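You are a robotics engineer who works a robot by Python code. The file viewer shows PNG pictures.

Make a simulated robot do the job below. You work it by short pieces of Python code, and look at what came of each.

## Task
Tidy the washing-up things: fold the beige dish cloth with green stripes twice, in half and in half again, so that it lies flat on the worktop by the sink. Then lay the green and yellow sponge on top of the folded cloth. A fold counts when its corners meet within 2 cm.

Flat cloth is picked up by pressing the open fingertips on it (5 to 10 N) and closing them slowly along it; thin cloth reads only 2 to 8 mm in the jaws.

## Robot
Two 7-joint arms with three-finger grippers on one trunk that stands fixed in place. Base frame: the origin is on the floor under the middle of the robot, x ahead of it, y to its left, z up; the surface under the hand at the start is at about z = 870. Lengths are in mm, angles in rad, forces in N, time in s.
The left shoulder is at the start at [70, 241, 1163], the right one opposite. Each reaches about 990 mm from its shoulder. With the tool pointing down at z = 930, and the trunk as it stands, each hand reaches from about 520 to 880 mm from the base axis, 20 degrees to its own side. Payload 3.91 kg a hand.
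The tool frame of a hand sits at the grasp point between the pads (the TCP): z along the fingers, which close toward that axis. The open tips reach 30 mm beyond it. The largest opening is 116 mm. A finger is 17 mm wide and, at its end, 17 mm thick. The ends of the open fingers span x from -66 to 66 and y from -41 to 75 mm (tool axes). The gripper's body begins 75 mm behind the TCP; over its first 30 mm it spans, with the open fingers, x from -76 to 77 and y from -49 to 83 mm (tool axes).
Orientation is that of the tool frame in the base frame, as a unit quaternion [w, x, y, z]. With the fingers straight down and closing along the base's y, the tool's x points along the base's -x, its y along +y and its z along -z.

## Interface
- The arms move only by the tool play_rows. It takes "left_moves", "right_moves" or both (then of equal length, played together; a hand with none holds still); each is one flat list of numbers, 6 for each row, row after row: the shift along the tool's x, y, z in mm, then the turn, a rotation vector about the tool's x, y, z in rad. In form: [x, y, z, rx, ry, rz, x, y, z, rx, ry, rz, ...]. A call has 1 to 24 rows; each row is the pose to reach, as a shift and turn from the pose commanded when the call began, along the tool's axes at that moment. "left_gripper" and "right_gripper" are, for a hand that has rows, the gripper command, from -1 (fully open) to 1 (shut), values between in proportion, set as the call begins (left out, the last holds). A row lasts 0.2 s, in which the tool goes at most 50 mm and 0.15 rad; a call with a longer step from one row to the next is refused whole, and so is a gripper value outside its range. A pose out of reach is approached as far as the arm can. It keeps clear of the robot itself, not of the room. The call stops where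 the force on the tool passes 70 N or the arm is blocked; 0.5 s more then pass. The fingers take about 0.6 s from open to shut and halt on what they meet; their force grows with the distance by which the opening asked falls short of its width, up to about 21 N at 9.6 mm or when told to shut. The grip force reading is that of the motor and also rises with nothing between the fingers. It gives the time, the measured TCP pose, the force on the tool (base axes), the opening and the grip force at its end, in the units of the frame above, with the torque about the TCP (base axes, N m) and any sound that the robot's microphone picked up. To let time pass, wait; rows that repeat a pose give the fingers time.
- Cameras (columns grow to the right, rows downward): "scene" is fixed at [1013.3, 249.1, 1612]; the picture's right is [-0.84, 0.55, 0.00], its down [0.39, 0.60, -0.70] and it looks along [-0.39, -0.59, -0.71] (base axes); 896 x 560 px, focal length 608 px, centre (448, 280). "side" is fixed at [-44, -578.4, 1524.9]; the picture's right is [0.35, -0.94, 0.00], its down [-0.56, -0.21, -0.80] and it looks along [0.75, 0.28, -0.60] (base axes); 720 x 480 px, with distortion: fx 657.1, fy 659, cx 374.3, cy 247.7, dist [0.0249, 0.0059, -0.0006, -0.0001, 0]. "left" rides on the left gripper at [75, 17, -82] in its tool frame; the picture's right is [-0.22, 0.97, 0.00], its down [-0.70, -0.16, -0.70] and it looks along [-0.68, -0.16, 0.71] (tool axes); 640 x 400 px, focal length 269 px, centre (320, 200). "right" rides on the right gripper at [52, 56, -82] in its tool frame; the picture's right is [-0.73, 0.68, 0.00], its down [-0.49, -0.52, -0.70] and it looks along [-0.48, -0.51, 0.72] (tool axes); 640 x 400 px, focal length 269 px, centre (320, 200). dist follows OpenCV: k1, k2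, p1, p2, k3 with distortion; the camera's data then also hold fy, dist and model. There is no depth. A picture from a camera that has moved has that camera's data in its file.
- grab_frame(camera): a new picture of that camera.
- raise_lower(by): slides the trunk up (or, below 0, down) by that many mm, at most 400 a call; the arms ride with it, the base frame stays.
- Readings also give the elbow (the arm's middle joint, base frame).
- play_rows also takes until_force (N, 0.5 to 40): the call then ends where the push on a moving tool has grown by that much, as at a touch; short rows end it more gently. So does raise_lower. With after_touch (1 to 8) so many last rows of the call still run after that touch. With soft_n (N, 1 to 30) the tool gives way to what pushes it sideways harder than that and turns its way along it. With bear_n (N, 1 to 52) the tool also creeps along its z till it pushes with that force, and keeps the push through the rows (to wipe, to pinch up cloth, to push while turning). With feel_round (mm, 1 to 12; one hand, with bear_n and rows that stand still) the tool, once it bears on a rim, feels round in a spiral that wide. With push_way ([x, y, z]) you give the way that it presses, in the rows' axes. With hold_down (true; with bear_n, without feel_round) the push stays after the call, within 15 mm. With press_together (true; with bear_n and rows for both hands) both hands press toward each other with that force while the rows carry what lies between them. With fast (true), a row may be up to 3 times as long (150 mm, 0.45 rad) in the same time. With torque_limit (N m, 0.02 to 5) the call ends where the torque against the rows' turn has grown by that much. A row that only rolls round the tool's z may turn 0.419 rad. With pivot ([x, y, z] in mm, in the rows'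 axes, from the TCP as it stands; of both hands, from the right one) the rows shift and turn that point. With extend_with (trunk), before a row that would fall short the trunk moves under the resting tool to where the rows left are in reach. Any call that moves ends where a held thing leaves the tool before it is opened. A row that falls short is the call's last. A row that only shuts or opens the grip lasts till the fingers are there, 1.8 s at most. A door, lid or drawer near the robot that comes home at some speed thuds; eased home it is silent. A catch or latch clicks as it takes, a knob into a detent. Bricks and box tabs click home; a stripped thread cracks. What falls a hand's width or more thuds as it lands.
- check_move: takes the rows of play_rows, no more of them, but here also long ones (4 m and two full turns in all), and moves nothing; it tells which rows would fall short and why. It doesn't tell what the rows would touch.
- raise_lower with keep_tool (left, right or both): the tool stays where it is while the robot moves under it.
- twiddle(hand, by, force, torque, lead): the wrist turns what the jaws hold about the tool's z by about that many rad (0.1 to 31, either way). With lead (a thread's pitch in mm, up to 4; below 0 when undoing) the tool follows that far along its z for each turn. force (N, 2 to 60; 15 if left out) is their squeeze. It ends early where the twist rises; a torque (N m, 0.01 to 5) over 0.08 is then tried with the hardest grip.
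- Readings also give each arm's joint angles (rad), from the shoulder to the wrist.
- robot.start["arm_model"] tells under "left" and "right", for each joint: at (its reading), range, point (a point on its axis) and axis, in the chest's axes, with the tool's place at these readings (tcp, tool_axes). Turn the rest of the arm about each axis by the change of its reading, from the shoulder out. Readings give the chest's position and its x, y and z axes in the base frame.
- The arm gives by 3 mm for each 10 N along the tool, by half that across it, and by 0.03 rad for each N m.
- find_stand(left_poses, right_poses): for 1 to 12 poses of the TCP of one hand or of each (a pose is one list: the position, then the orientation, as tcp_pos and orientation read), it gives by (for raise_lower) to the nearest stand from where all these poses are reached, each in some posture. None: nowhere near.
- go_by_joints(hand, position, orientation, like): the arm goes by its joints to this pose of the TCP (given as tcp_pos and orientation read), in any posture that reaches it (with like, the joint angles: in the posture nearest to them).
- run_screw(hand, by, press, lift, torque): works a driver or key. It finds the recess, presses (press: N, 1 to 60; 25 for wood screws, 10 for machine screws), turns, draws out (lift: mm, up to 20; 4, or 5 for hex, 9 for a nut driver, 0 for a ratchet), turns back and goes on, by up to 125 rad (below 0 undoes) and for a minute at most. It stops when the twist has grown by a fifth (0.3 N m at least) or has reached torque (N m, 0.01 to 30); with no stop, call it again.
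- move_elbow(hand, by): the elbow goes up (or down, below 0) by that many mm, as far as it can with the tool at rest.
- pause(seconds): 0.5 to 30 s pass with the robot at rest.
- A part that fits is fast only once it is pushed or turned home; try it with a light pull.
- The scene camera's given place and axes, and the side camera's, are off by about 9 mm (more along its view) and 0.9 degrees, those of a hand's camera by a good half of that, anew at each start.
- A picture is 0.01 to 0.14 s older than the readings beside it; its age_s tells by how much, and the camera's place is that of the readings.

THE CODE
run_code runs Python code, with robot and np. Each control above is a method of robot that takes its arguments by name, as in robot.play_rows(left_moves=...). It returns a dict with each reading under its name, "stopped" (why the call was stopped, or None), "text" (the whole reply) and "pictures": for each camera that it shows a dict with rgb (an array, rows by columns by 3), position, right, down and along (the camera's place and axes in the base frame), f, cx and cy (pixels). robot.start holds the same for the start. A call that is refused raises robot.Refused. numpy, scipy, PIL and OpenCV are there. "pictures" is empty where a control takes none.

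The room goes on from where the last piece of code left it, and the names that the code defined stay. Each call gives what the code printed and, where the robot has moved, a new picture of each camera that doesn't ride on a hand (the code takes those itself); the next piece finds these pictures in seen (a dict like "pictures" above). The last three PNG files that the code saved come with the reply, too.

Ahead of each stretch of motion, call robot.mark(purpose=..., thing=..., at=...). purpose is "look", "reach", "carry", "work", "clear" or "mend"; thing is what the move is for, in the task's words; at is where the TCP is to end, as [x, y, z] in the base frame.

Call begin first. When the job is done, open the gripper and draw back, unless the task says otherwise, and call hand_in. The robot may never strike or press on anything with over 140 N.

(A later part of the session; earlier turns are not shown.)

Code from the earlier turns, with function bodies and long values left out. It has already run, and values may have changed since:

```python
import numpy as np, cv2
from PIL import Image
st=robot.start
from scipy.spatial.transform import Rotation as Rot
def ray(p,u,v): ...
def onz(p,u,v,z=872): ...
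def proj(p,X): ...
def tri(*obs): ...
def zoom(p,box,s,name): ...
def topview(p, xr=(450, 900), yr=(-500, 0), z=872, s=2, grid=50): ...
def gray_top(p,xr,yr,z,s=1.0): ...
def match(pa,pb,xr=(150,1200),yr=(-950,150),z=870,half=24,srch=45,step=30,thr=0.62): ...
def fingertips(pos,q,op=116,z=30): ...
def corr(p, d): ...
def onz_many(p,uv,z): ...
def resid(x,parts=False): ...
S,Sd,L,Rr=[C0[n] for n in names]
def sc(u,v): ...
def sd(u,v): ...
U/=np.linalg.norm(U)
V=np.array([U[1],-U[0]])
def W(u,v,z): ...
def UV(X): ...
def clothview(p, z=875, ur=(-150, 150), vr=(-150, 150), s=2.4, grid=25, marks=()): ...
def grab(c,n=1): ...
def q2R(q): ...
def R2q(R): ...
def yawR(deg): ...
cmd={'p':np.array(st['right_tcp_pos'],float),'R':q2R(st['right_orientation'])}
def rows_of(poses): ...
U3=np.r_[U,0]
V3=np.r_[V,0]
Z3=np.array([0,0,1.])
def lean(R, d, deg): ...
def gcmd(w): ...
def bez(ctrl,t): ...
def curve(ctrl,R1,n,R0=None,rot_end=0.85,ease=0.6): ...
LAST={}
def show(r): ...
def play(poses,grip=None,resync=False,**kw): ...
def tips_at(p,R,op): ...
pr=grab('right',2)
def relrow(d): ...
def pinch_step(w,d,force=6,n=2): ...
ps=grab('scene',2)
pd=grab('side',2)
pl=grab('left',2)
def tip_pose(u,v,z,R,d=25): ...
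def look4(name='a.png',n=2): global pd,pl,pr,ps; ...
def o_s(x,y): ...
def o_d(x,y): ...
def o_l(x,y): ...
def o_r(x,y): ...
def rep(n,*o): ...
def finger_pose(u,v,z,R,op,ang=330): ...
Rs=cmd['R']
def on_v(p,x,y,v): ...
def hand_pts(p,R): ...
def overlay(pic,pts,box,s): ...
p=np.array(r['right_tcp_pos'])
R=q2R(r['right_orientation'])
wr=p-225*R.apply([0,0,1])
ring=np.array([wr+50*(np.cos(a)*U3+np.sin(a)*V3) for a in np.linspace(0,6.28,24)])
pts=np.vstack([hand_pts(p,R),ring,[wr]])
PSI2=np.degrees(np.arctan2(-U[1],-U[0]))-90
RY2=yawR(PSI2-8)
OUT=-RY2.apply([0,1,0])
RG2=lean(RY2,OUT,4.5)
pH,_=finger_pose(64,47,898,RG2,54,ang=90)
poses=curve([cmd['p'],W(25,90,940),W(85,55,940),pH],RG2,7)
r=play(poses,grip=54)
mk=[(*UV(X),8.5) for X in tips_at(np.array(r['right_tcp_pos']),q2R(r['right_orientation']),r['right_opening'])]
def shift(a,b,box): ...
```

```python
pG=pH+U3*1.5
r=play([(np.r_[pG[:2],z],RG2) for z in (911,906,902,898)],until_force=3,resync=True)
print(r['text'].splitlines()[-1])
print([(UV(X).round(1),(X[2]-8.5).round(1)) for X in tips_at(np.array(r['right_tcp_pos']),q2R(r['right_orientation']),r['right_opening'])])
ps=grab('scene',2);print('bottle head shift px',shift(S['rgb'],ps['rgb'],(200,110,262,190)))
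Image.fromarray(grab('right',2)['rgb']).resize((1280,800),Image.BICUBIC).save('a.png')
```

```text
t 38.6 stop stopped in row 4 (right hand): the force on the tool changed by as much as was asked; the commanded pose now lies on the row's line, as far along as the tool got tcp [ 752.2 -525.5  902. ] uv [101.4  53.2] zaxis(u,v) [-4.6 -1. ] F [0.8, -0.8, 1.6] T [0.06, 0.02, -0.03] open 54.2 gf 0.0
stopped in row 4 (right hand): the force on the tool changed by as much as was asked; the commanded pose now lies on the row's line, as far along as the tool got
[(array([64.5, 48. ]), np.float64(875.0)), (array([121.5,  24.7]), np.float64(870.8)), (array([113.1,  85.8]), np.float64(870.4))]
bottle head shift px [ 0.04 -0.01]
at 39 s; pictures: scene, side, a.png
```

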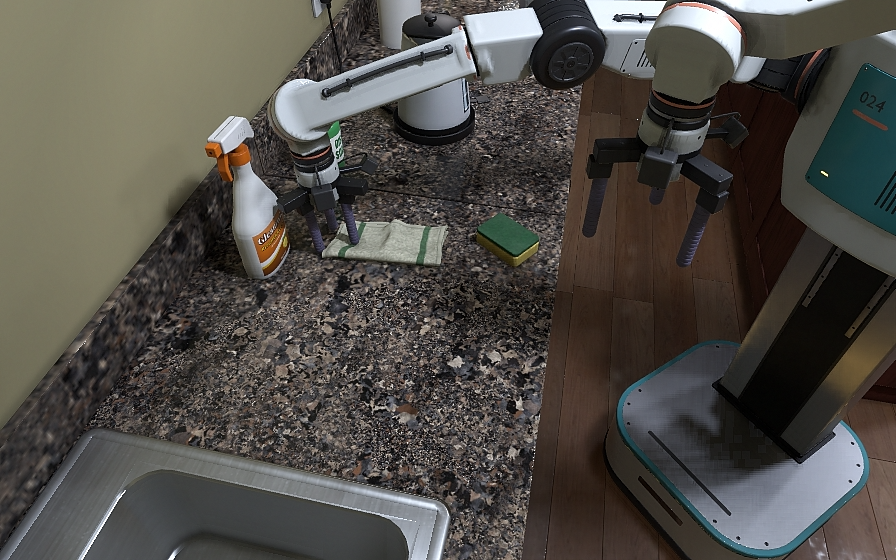

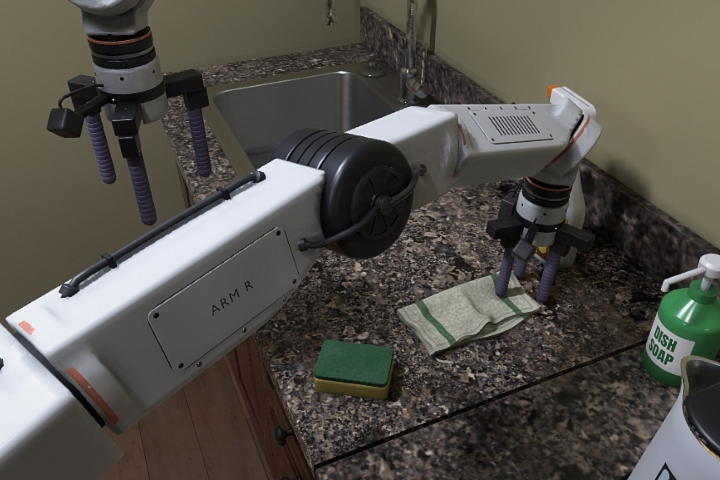

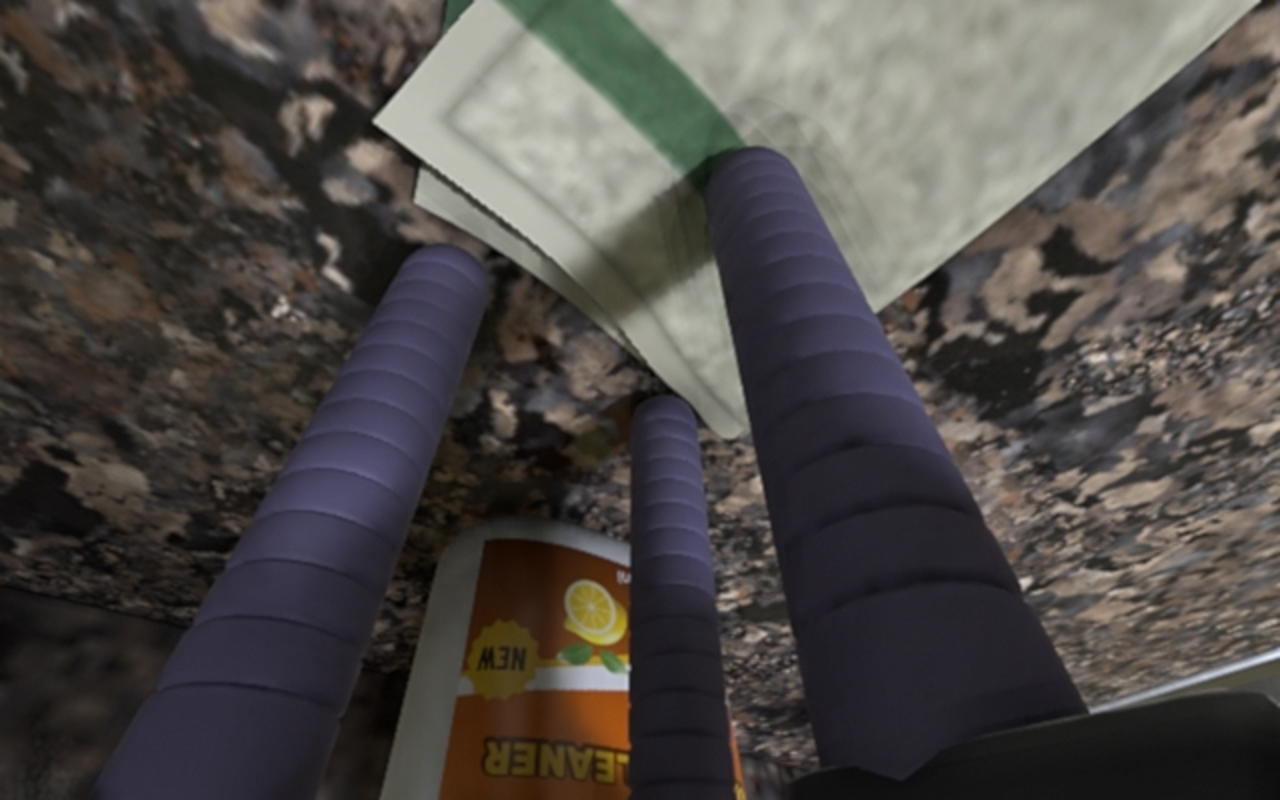

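```python
robot.mark(purpose='work',thing='beige dish cloth with green stripes',at=[float(x) for x in W(83,50,902)])
def pinch_step2(w,d,dtilt,force=6,n=2):
    rv=cmd['R'].inv().apply(np.cross(Z3,OUT)*np.radians(dtilt))
    row=[float(x) for x in np.r_[cmd['R'].inv().apply(d),rv]]
    r=robot.play_rows(right_moves=row*n,right_gripper=gcmd(w),bear_n=force);LAST['r']=r
    cmd['R']=cmd['R']*Rot.from_rotvec(rv);cmd['p']=np.array(r['right_tcp_pos'],float);show(r)
    print('   ',[(UV(X).round(1),float((X[2]-8.5).round(1))) for X in tips_at(cmd['p'],q2R(r['right_orientation']),r['right_opening'])])
    return r
ims=[]
for w,dt in ((46,0),(38,0.4),(30,0.8)):
    r=pinch_step2(w,-OUT*(4-0.4*dt),dt)
    ims.append(grab('right')['rgb'])
Image.fromarray(np.hstack(ims[:2])).save('b.png')
def look4(name='a.png',n=2):
    global ps,pd,pl,pr
    ps=grab('scene',n);pd=grab('side',n);pl=grab('left',n);pr=grab('right',n)
    f=lambda p,b,sz:np.array(Image.fromarray(p['rgb'][b[1]:b[3],b[0]:b[2]]).resize(sz,Image.BICUBIC))
    a=f(ps,(300,180,460,292),(800,560));b=f(pd,(380,240,560,366),(800,560))
    c=np.rot90(f(pl,(70,150,210,248),(800,560)),2);d=np.array(Image.fromarray(pr['rgb']).resize((800,560),Image.BICUBIC))
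    Image.fromarray(np.vstack([np.hstack([a,b]),np.hstack([c,d])])).save(name)
def o_s(x,y): return (ps,300+x/5,180+y/5)
def o_d(x,y): return (pd,380+(x-800)*180/800,240+y*126/560)
def o_l(x,y): return (pl,70+(800-x)*140/800,150+(1120-y)*98/560)
look4()
```

```text
t 39.3 stop None tcp [ 749.3 -521.8  902.8] uv [96.8 52.1] zaxis(u,v) [-4.7 -1.1] F [0.7, -0.7, 4.2] T [0.06, 0.04, -0.03] open 45.7 gf 0.1
    [(array([64.1, 47.4]), 875.5), (array([114.3,  27. ]), 871.8), (array([106.8,  80.8]), 871.4)]
t 40.0 stop None tcp [ 747.8 -519.1  901.2] uv [94. 51.] zaxis(u,v) [-5.  -0.9] F [0.9, -1.6, 5.9] T [0.11, 0.11, 0.01] open 37.7 gf 0.1
    [(array([65.1, 46.9]), 873.7), (array([108.8,  29. ]), 870.1), (array([102.3,  76. ]), 870.0)]
t 40.6 stop None tcp [ 746.2 -516.4  902. ] uv [91.  49.9] zaxis(u,v) [-5.8 -0.9] F [0.7, 0.2, 6.8] T [0.14, 0.09, 0.01] open 29.9 gf 0.0
    [(array([65.8, 46.3]), 874.5), (array([103.2,  31. ]), 871.0), (array([97.6, 71.2]), 870.9)]
at 41 s; pictures: scene, side, b.png, a.png
```

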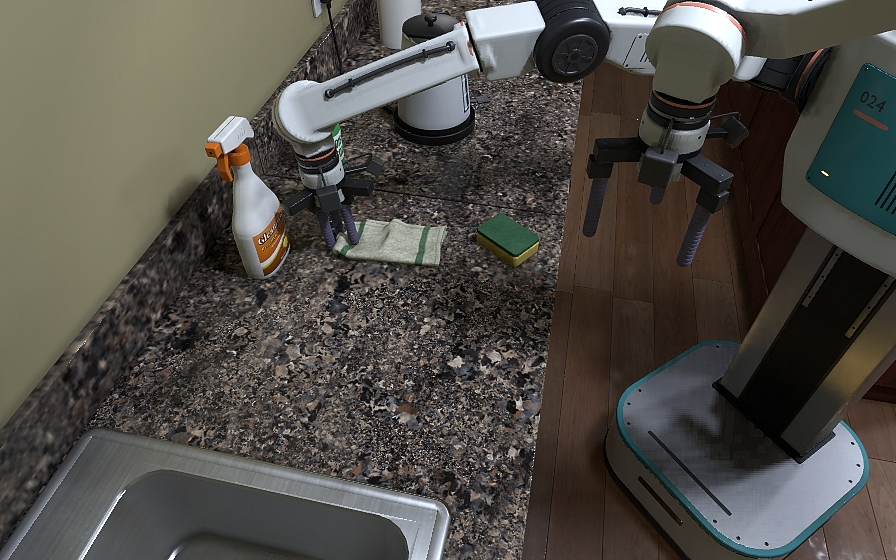

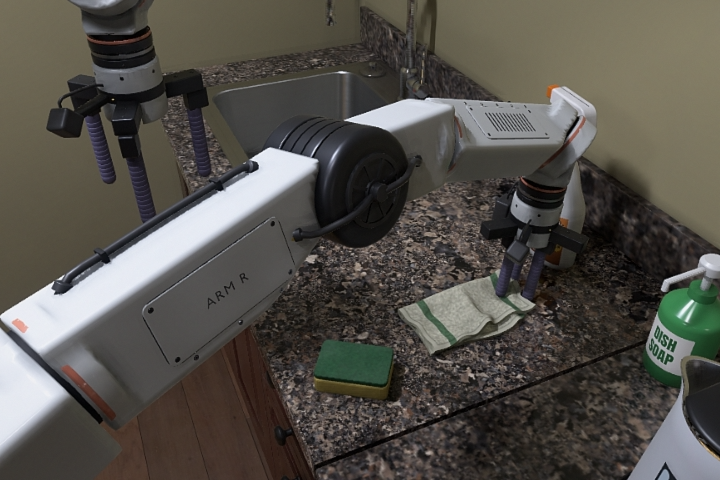

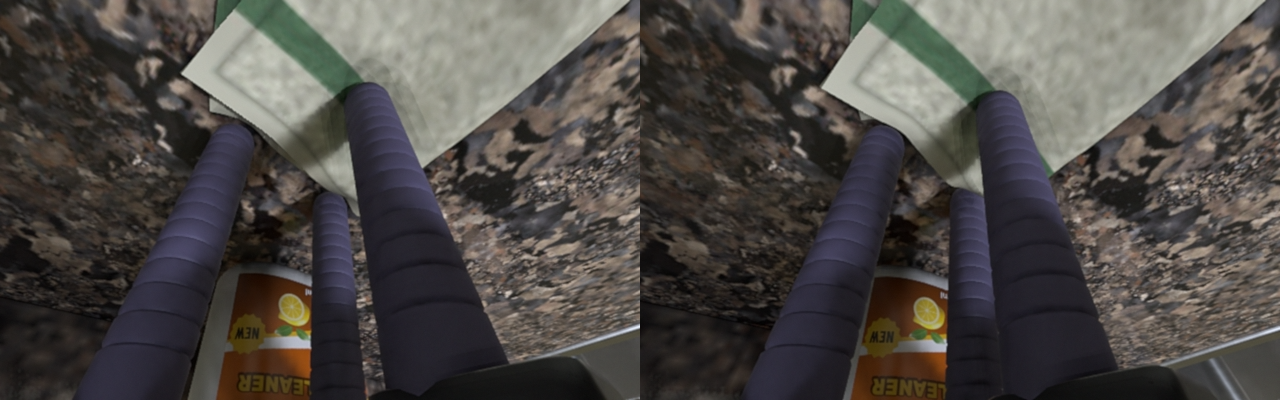

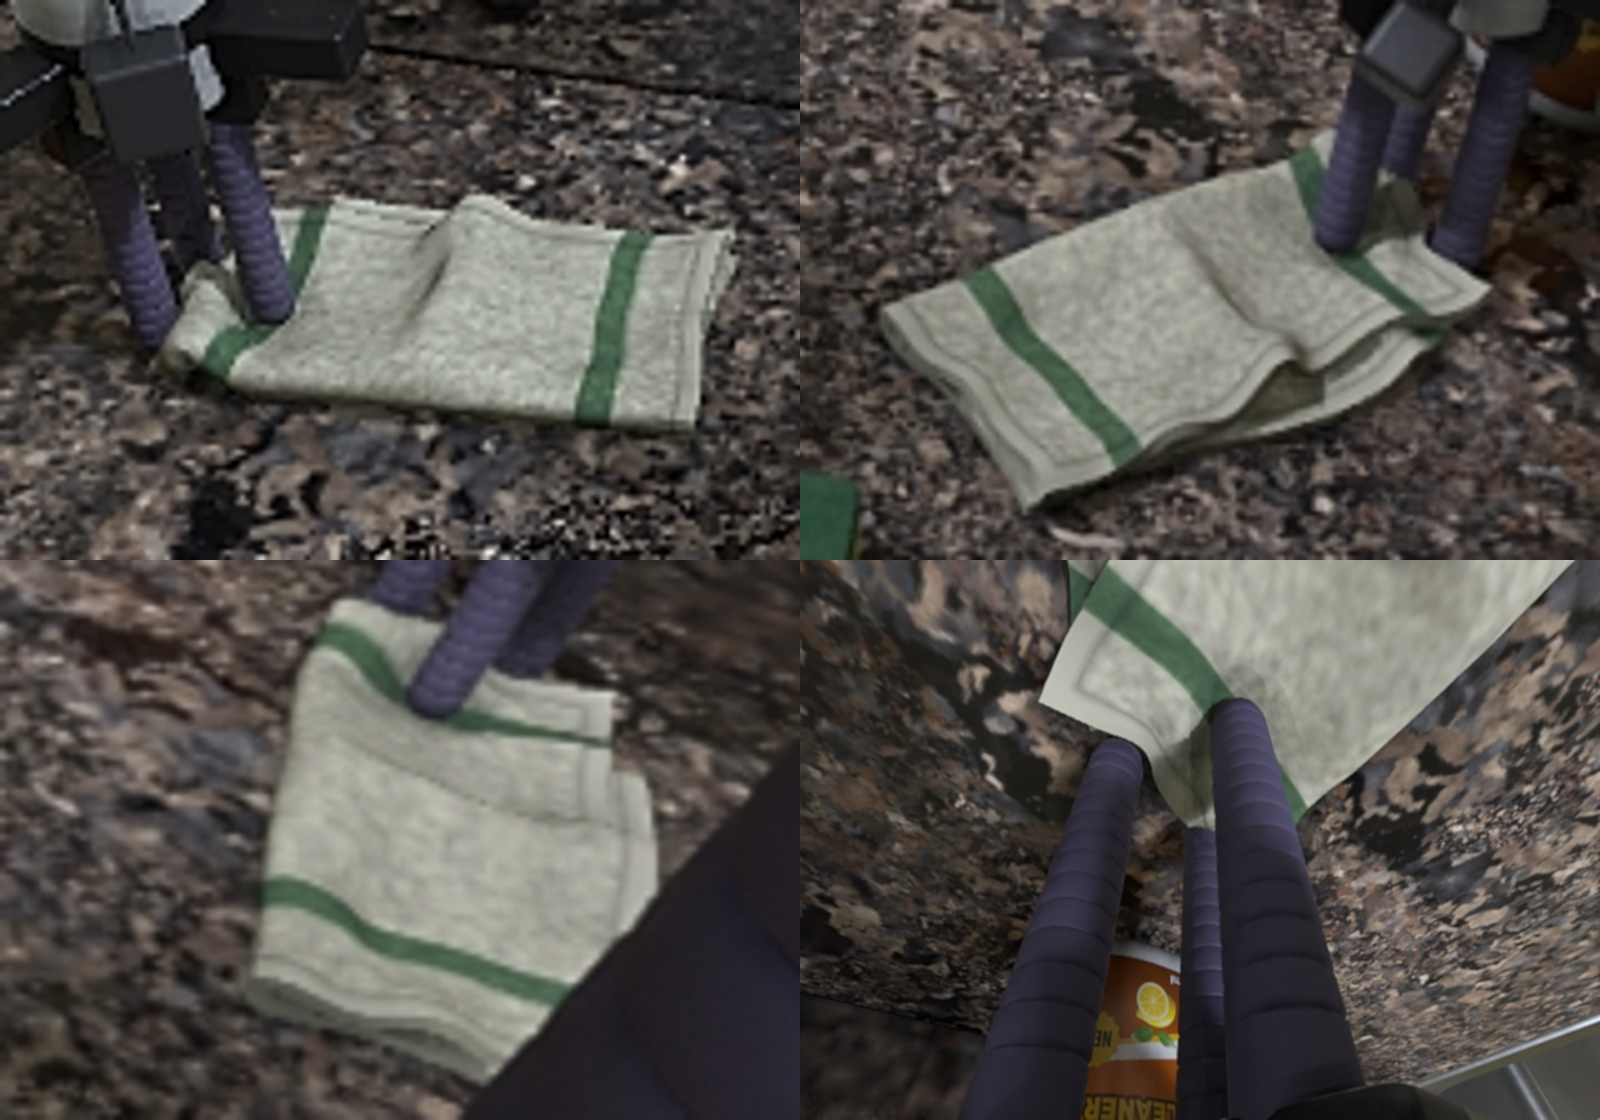

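```python
ims=[]
for w,d,dt,n in ((23,3.2,1.3,2),(16,2.8,1.3,2),(8,1.5,0.3,2),(0,0,0,3)):
    r=pinch_step2(w,-OUT*d,dt,force=6,n=n)
    ims.append(grab('right')['rgb'])
Image.fromarray(np.vstack([np.hstack(ims[:2]),np.hstack(ims[2:])])).save('b.png')
look4()
```

```text
t 41.4 stop None tcp [ 742.5 -514.7  901.3] uv [87.1 50.9] zaxis(u,v) [-6.9 -1. ] F [0.5, -1.0, 4.8] T [0.09, 0.0, -0.02] open 22.6 gf 0.1
    [(array([65. , 47.8]), 873.9), (array([96.6, 34.8]), 870.3), (array([91.9, 68.8]), 870.2)]
t 42.1 stop None tcp [ 740.3 -512.5  902.2] uv [84.  50.5] zaxis(u,v) [-8.4 -1.6] F [0.6, -1.0, 5.5] T [0.09, 0.02, 0.0] open 16.7 gf 1.8
    [(array([64.3, 47.7]), 875.0), (array([91.1, 36.6]), 871.3), (array([87.1, 65.5]), 871.1)]
t 42.7 stop None tcp [ 740.3 -510.8  902.8] uv [82.9 49.2] zaxis(u,v) [-8.5 -1.3] F [-0.7, 0.2, 6.4] T [0.04, 0.06, 0.02] open 12.4 gf 10.2
    [(array([65.3, 46.8]), 875.2), (array([88.7, 37.1]), 872.0), (array([85.2, 62.3]), 871.9)]
t 43.7 stop None tcp [ 740.4 -510.6  902.7] uv [82.9 49. ] zaxis(u,v) [-8.9 -1.4] F [-1.1, -0.1, 7.4] T [0.07, 0.07, -0.03] open 11.3 gf 19.5
    [(array([65.7, 46.6]), 875.2), (array([88.1, 37.2]), 871.9), (array([84.8, 61.5]), 871.8)]
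at 44 s; pictures: scene, side, b.png, a.png
```

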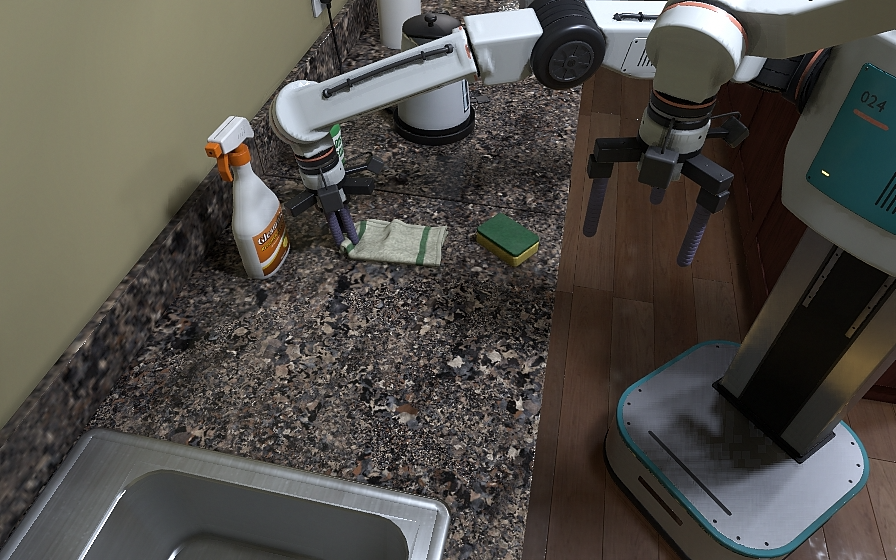

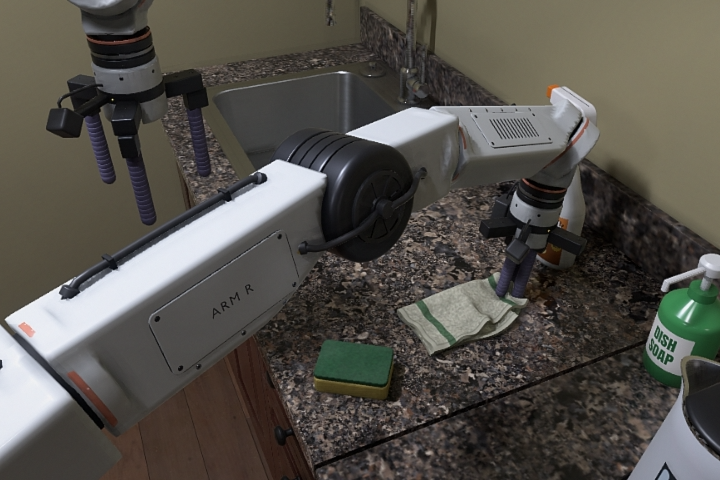

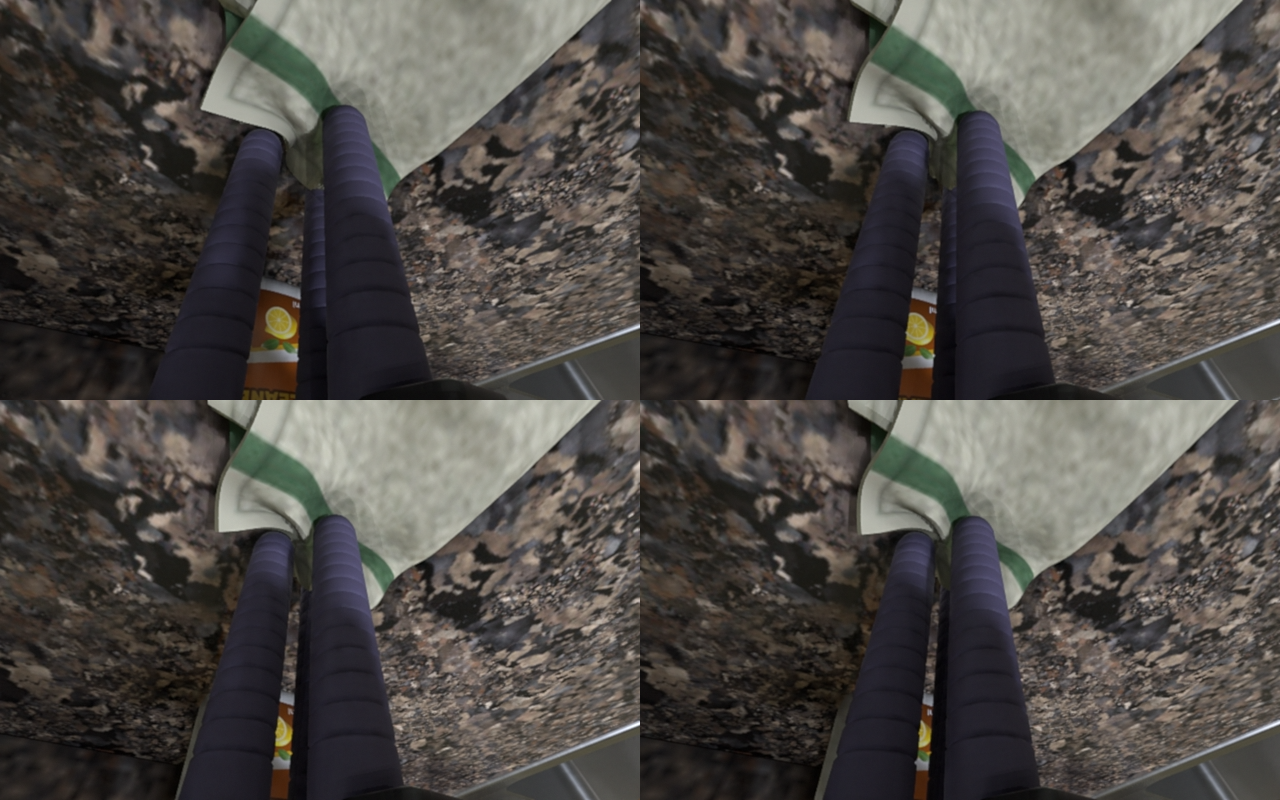

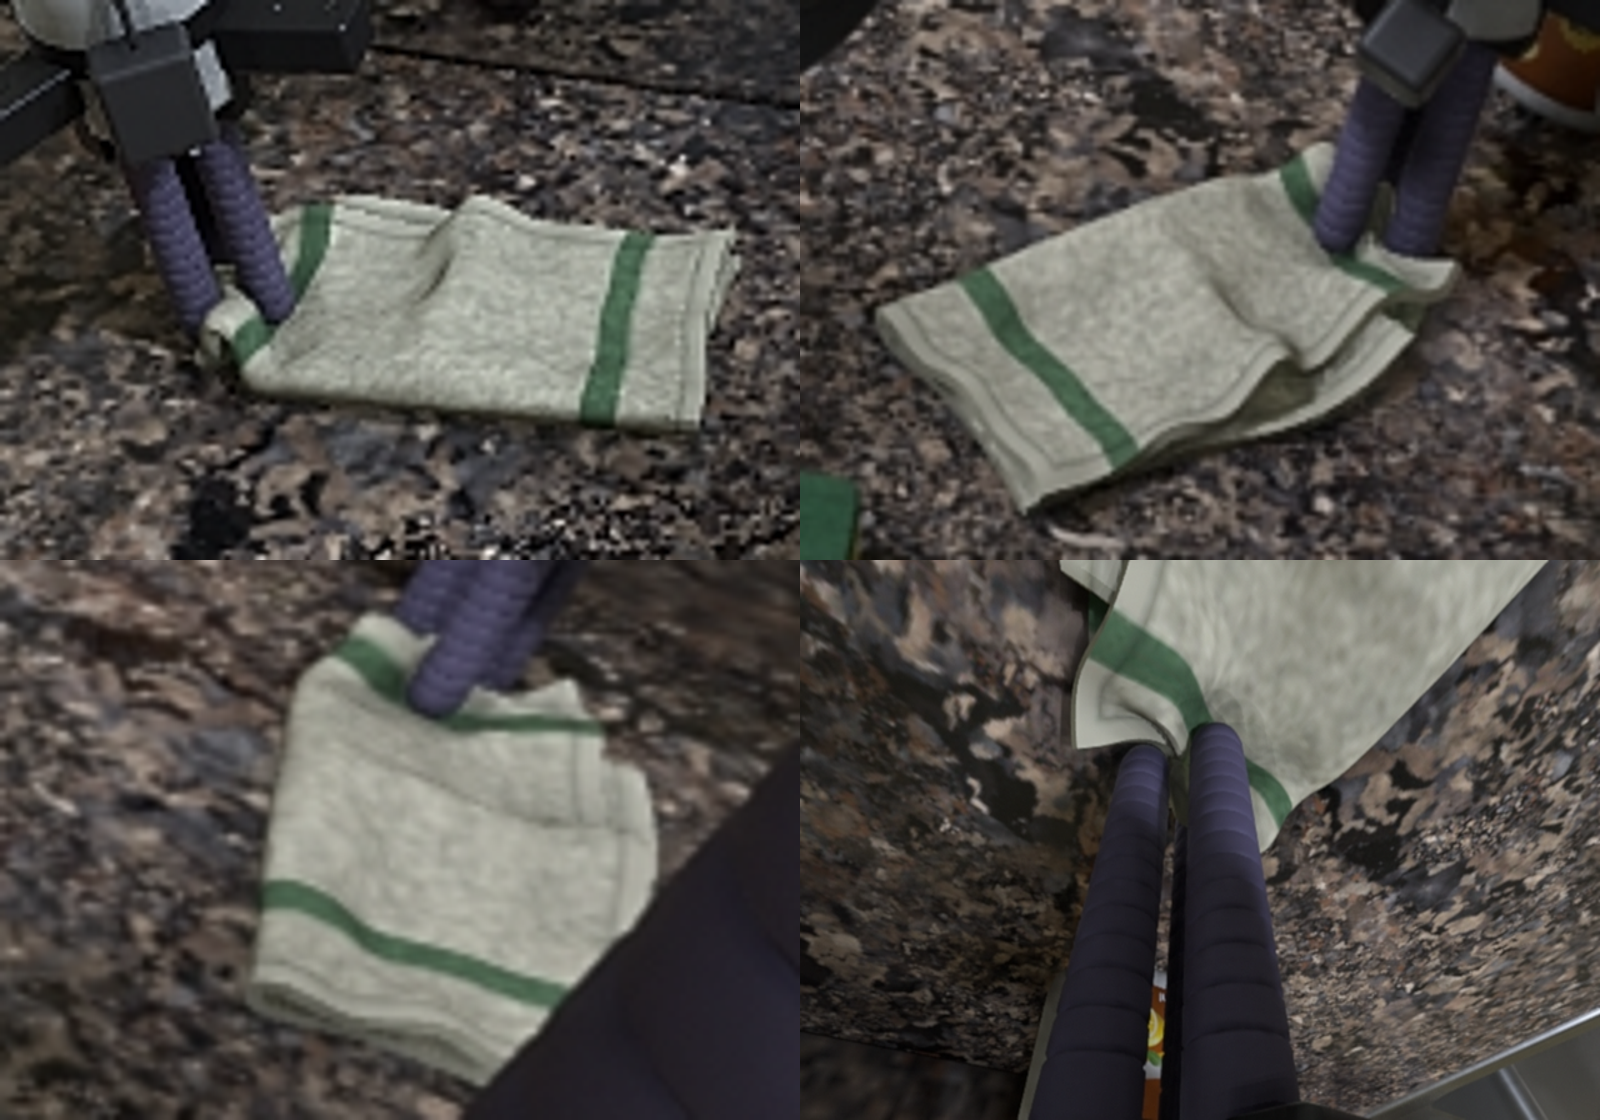

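```python
def R2(dyaw,fwd):
    Ry=yawR(PSI2+dyaw);return lean(Ry,Ry.apply([0,1,0]),fwd)
robot.mark(purpose='work',thing='beige dish cloth with green stripes',at=[float(x) for x in tip_pose(-70,50,905,R2(0,40))[0]])
cmd['p']=cmd['p']-[0,0,1.5]
path=[(78,48.5,884,-8,-8),(74,48.5,896,-7.5,-6),(67,48.5,909,-7,-3),(57,49,921,-6,1),(47,49,930,-5,5)]
r=play([tip_pose(u,v,z,R2(y,a)) for u,v,z,y,a in path])
look4()
```

```text
t 45.3 stop None tcp [ 709.8 -489.1  952.7] uv [45.6 51.4] zaxis(u,v) [4.9 0.5] F [0.1, 0.1, 0.5] T [0.02, 0.07, -0.03] open 10.4 gf 18.1
at 45 s; pictures: scene, side, a.png
```

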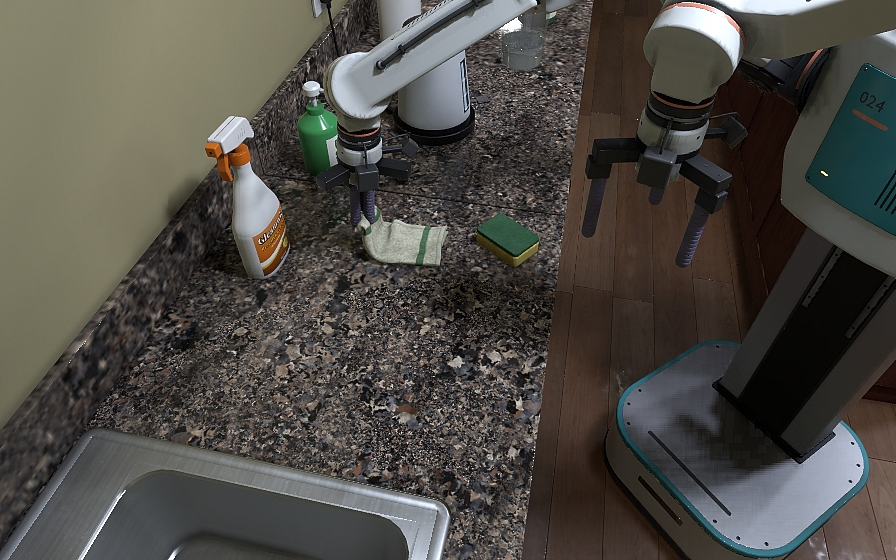

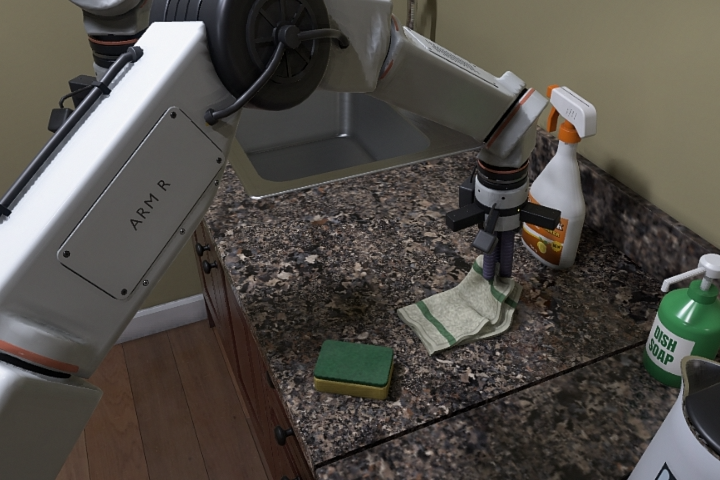

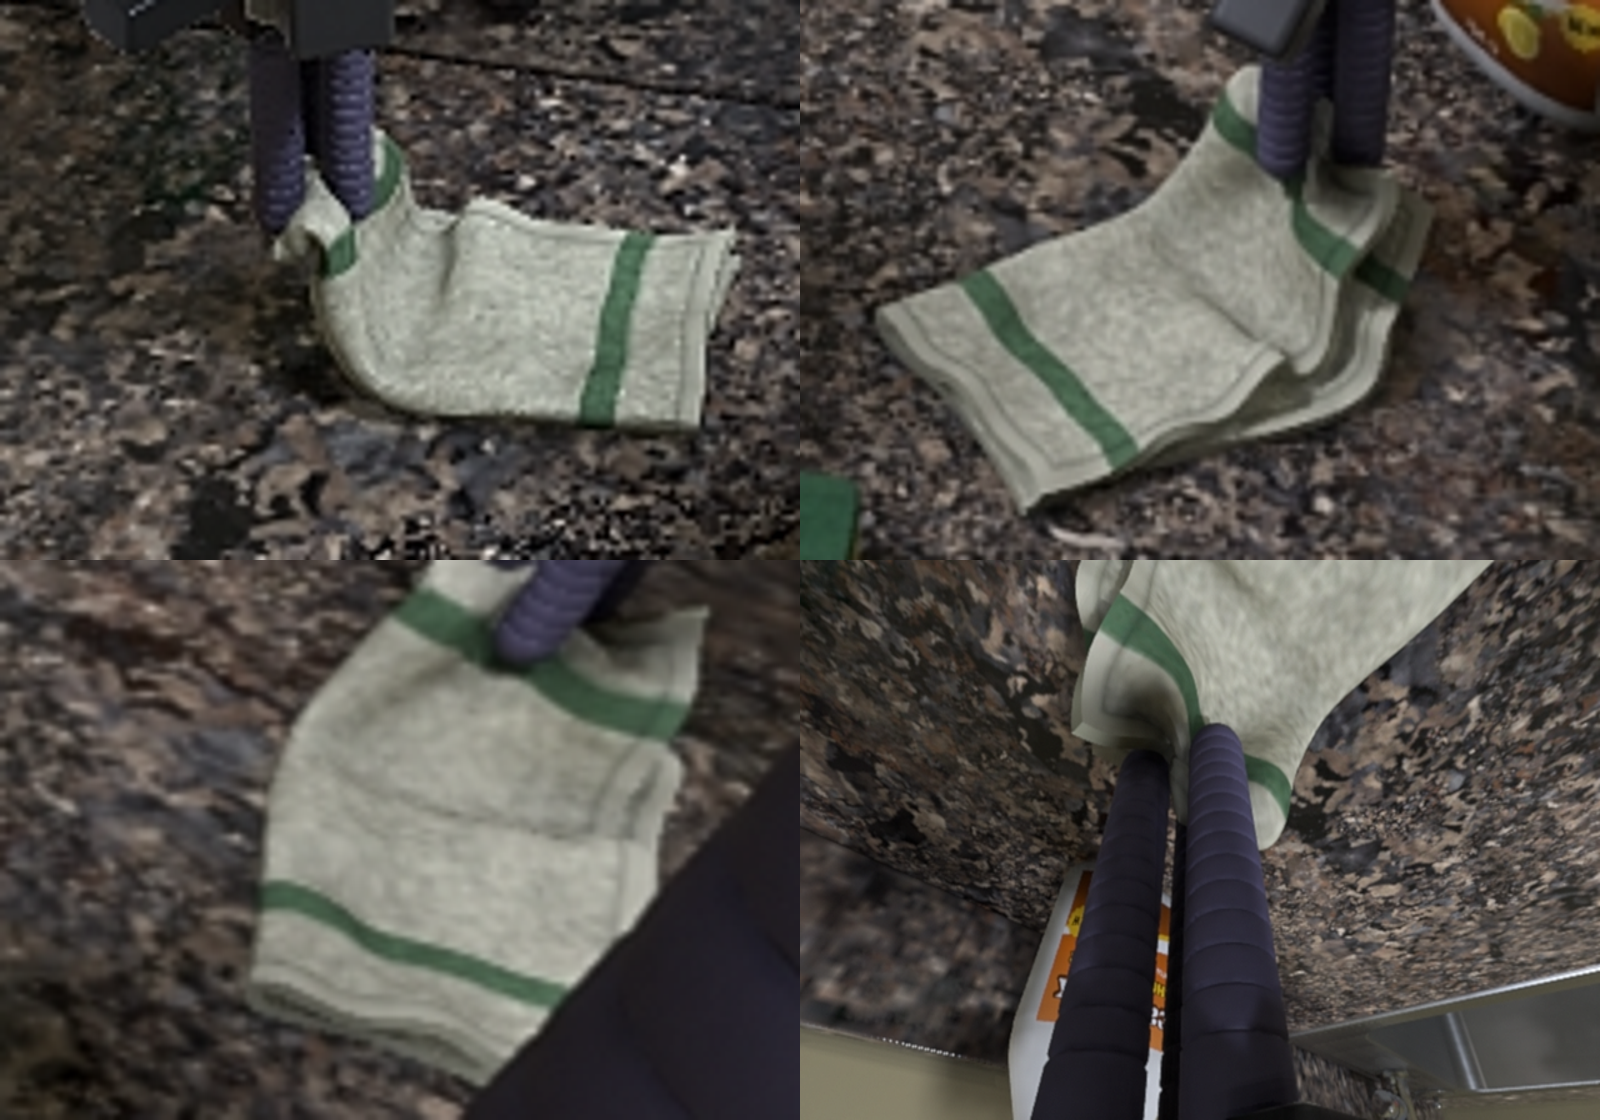

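```python
path=[(38,49,937,-4,9),(25,49,943,-3,15),(10,49,947,-2,21),(-5,49,947,-1,27),(-20,49,944,0,33),(-34,49,938,1,38),(-45,49,930,2,42),(-53,49,922,2,45)]
poses=[tip_pose(u,v,z,R2(y,a)) for u,v,z,y,a in path]
print(robot.check_move(right_moves=rows_of(poses))['text'])
p,R=poses[-1];print('wrist',(p-225*R.apply([0,0,1])).round(),'cam',(p+R.apply([52,56,-82])).round(),'rail',(p+R.apply([0,80,-90])).round())
r=play(poses)
look4()
Image.fromarray(np.hstack([clothview(q,z=882,vr=(-40,160)) for q in (ps,pd,pl)])).save('c.png')
```

```text
every row is in reach
wrist [ 493. -320. 1099.] cam [ 511. -398.  958.] rail [ 524. -343.  947.]
t 48.1 stop None tcp [ 619.6 -416.5  938.8] uv [-70.2  51.2] zaxis(u,v) [40.3 -1.7] F [0.0, -0.3, 0.0] T [0.02, 0.04, 0.01] open 9.6 gf 16.7
at 48 s; pictures: scene, side, a.png, c.png
```

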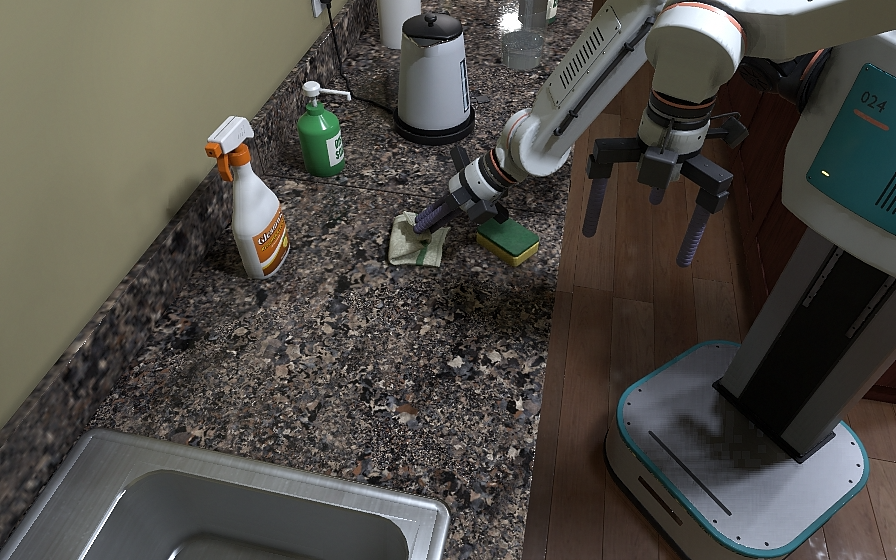

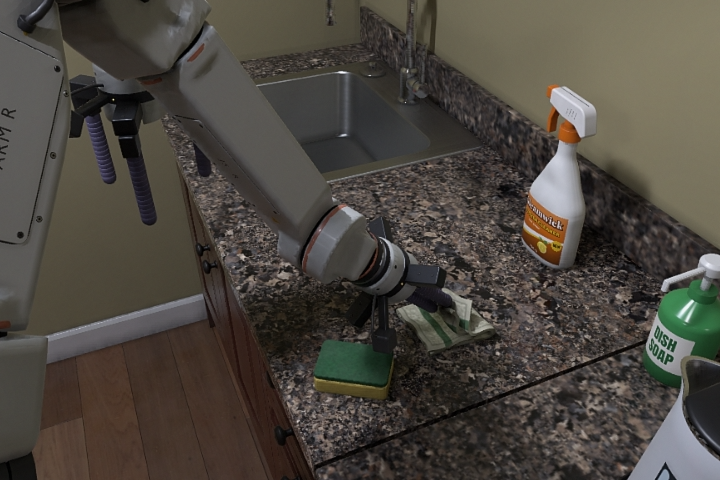

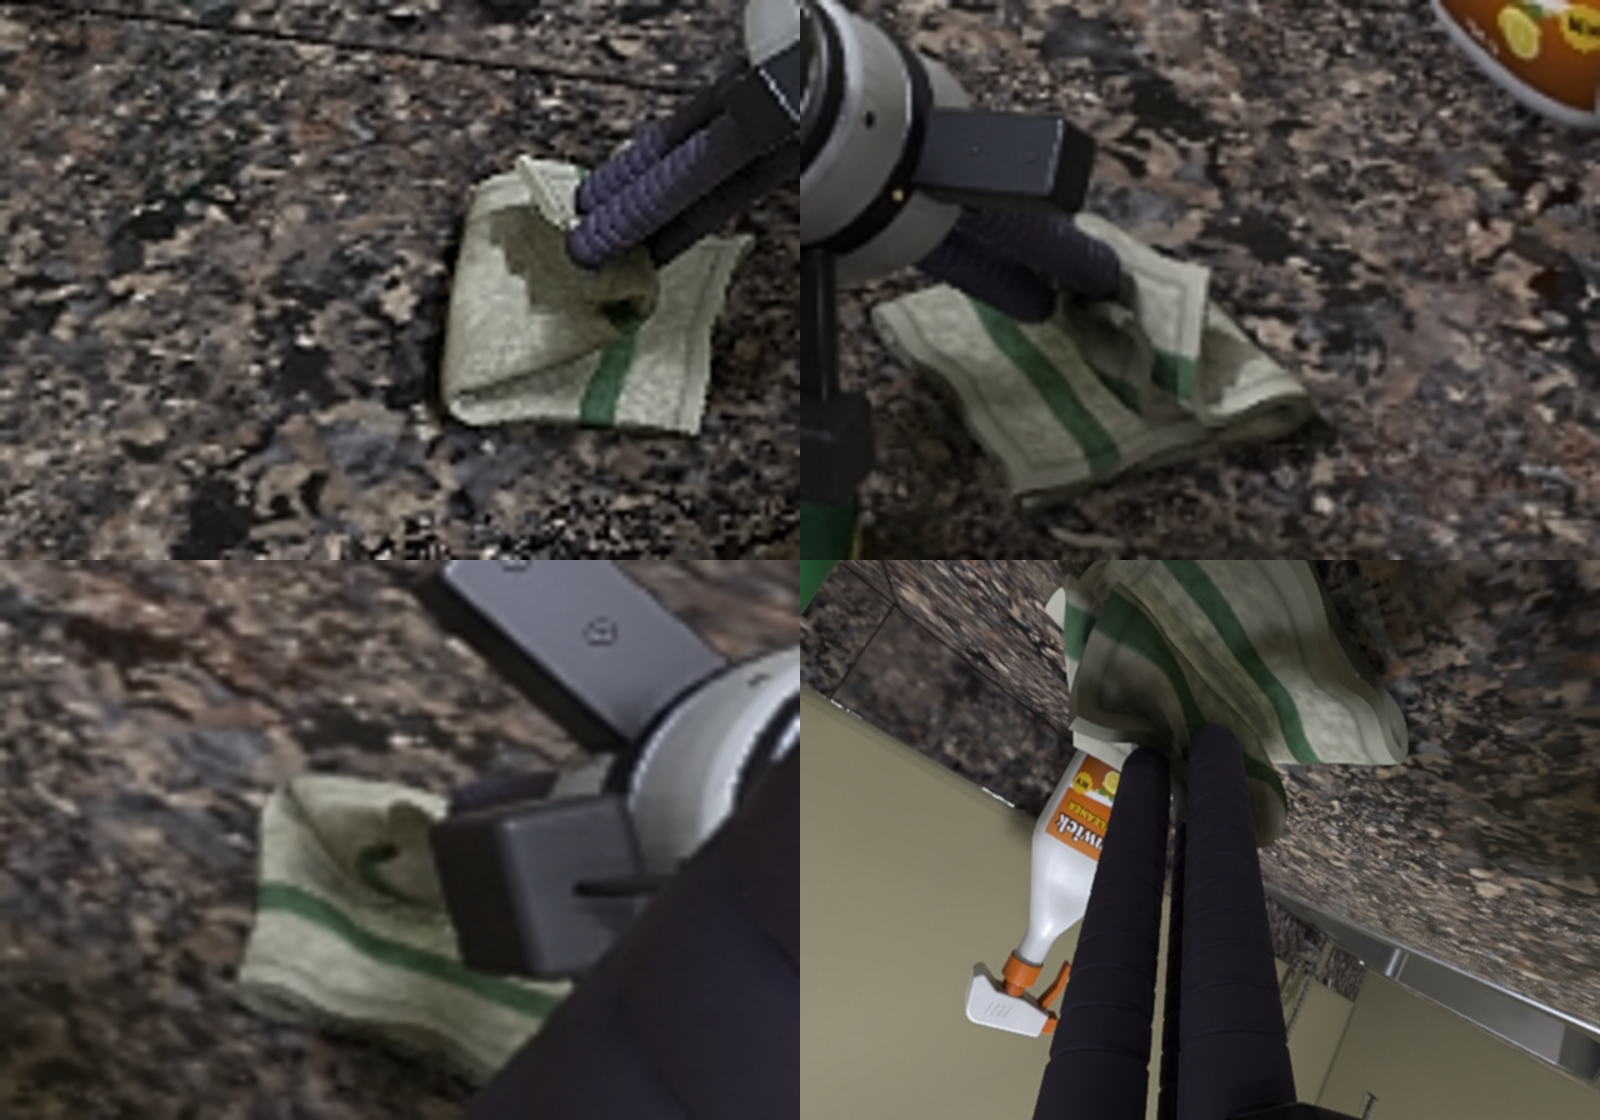

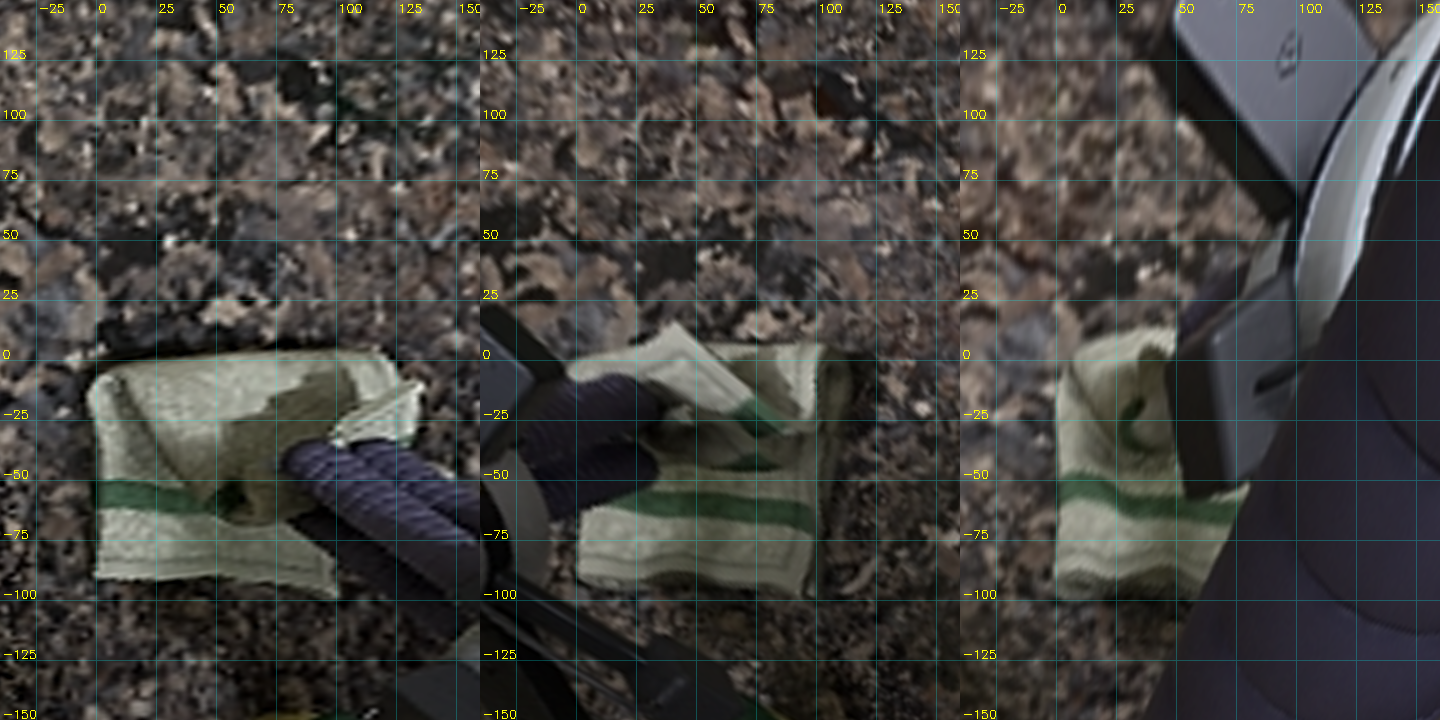

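```python
ps=grab('scene',6);pd=grab('side',6);pr=grab('right',4)
def zoomg(p,box,s,g=0.75):
    im=p['rgb'][box[1]:box[3],box[0]:box[2]].astype(np.float32)/255
    im=(im**g*255).astype(np.uint8)
    return np.array(Image.fromarray(im).resize(((box[2]-box[0])*s,(box[3]-box[1])*s),Image.BICUBIC))
Image.fromarray(zoomg(ps,(375,195,465,275),12)).save('a.png')
Image.fromarray(zoomg(pd,(390,275,505,362),11)).save('b.png')
Image.fromarray(zoomg(pr,(170,0,510,230),4)).save('c.png')
print(robot.grab_frame(camera='right')['text'])
```

```text
taken
at 48 s; pictures: a.png, b.png, c.png
```

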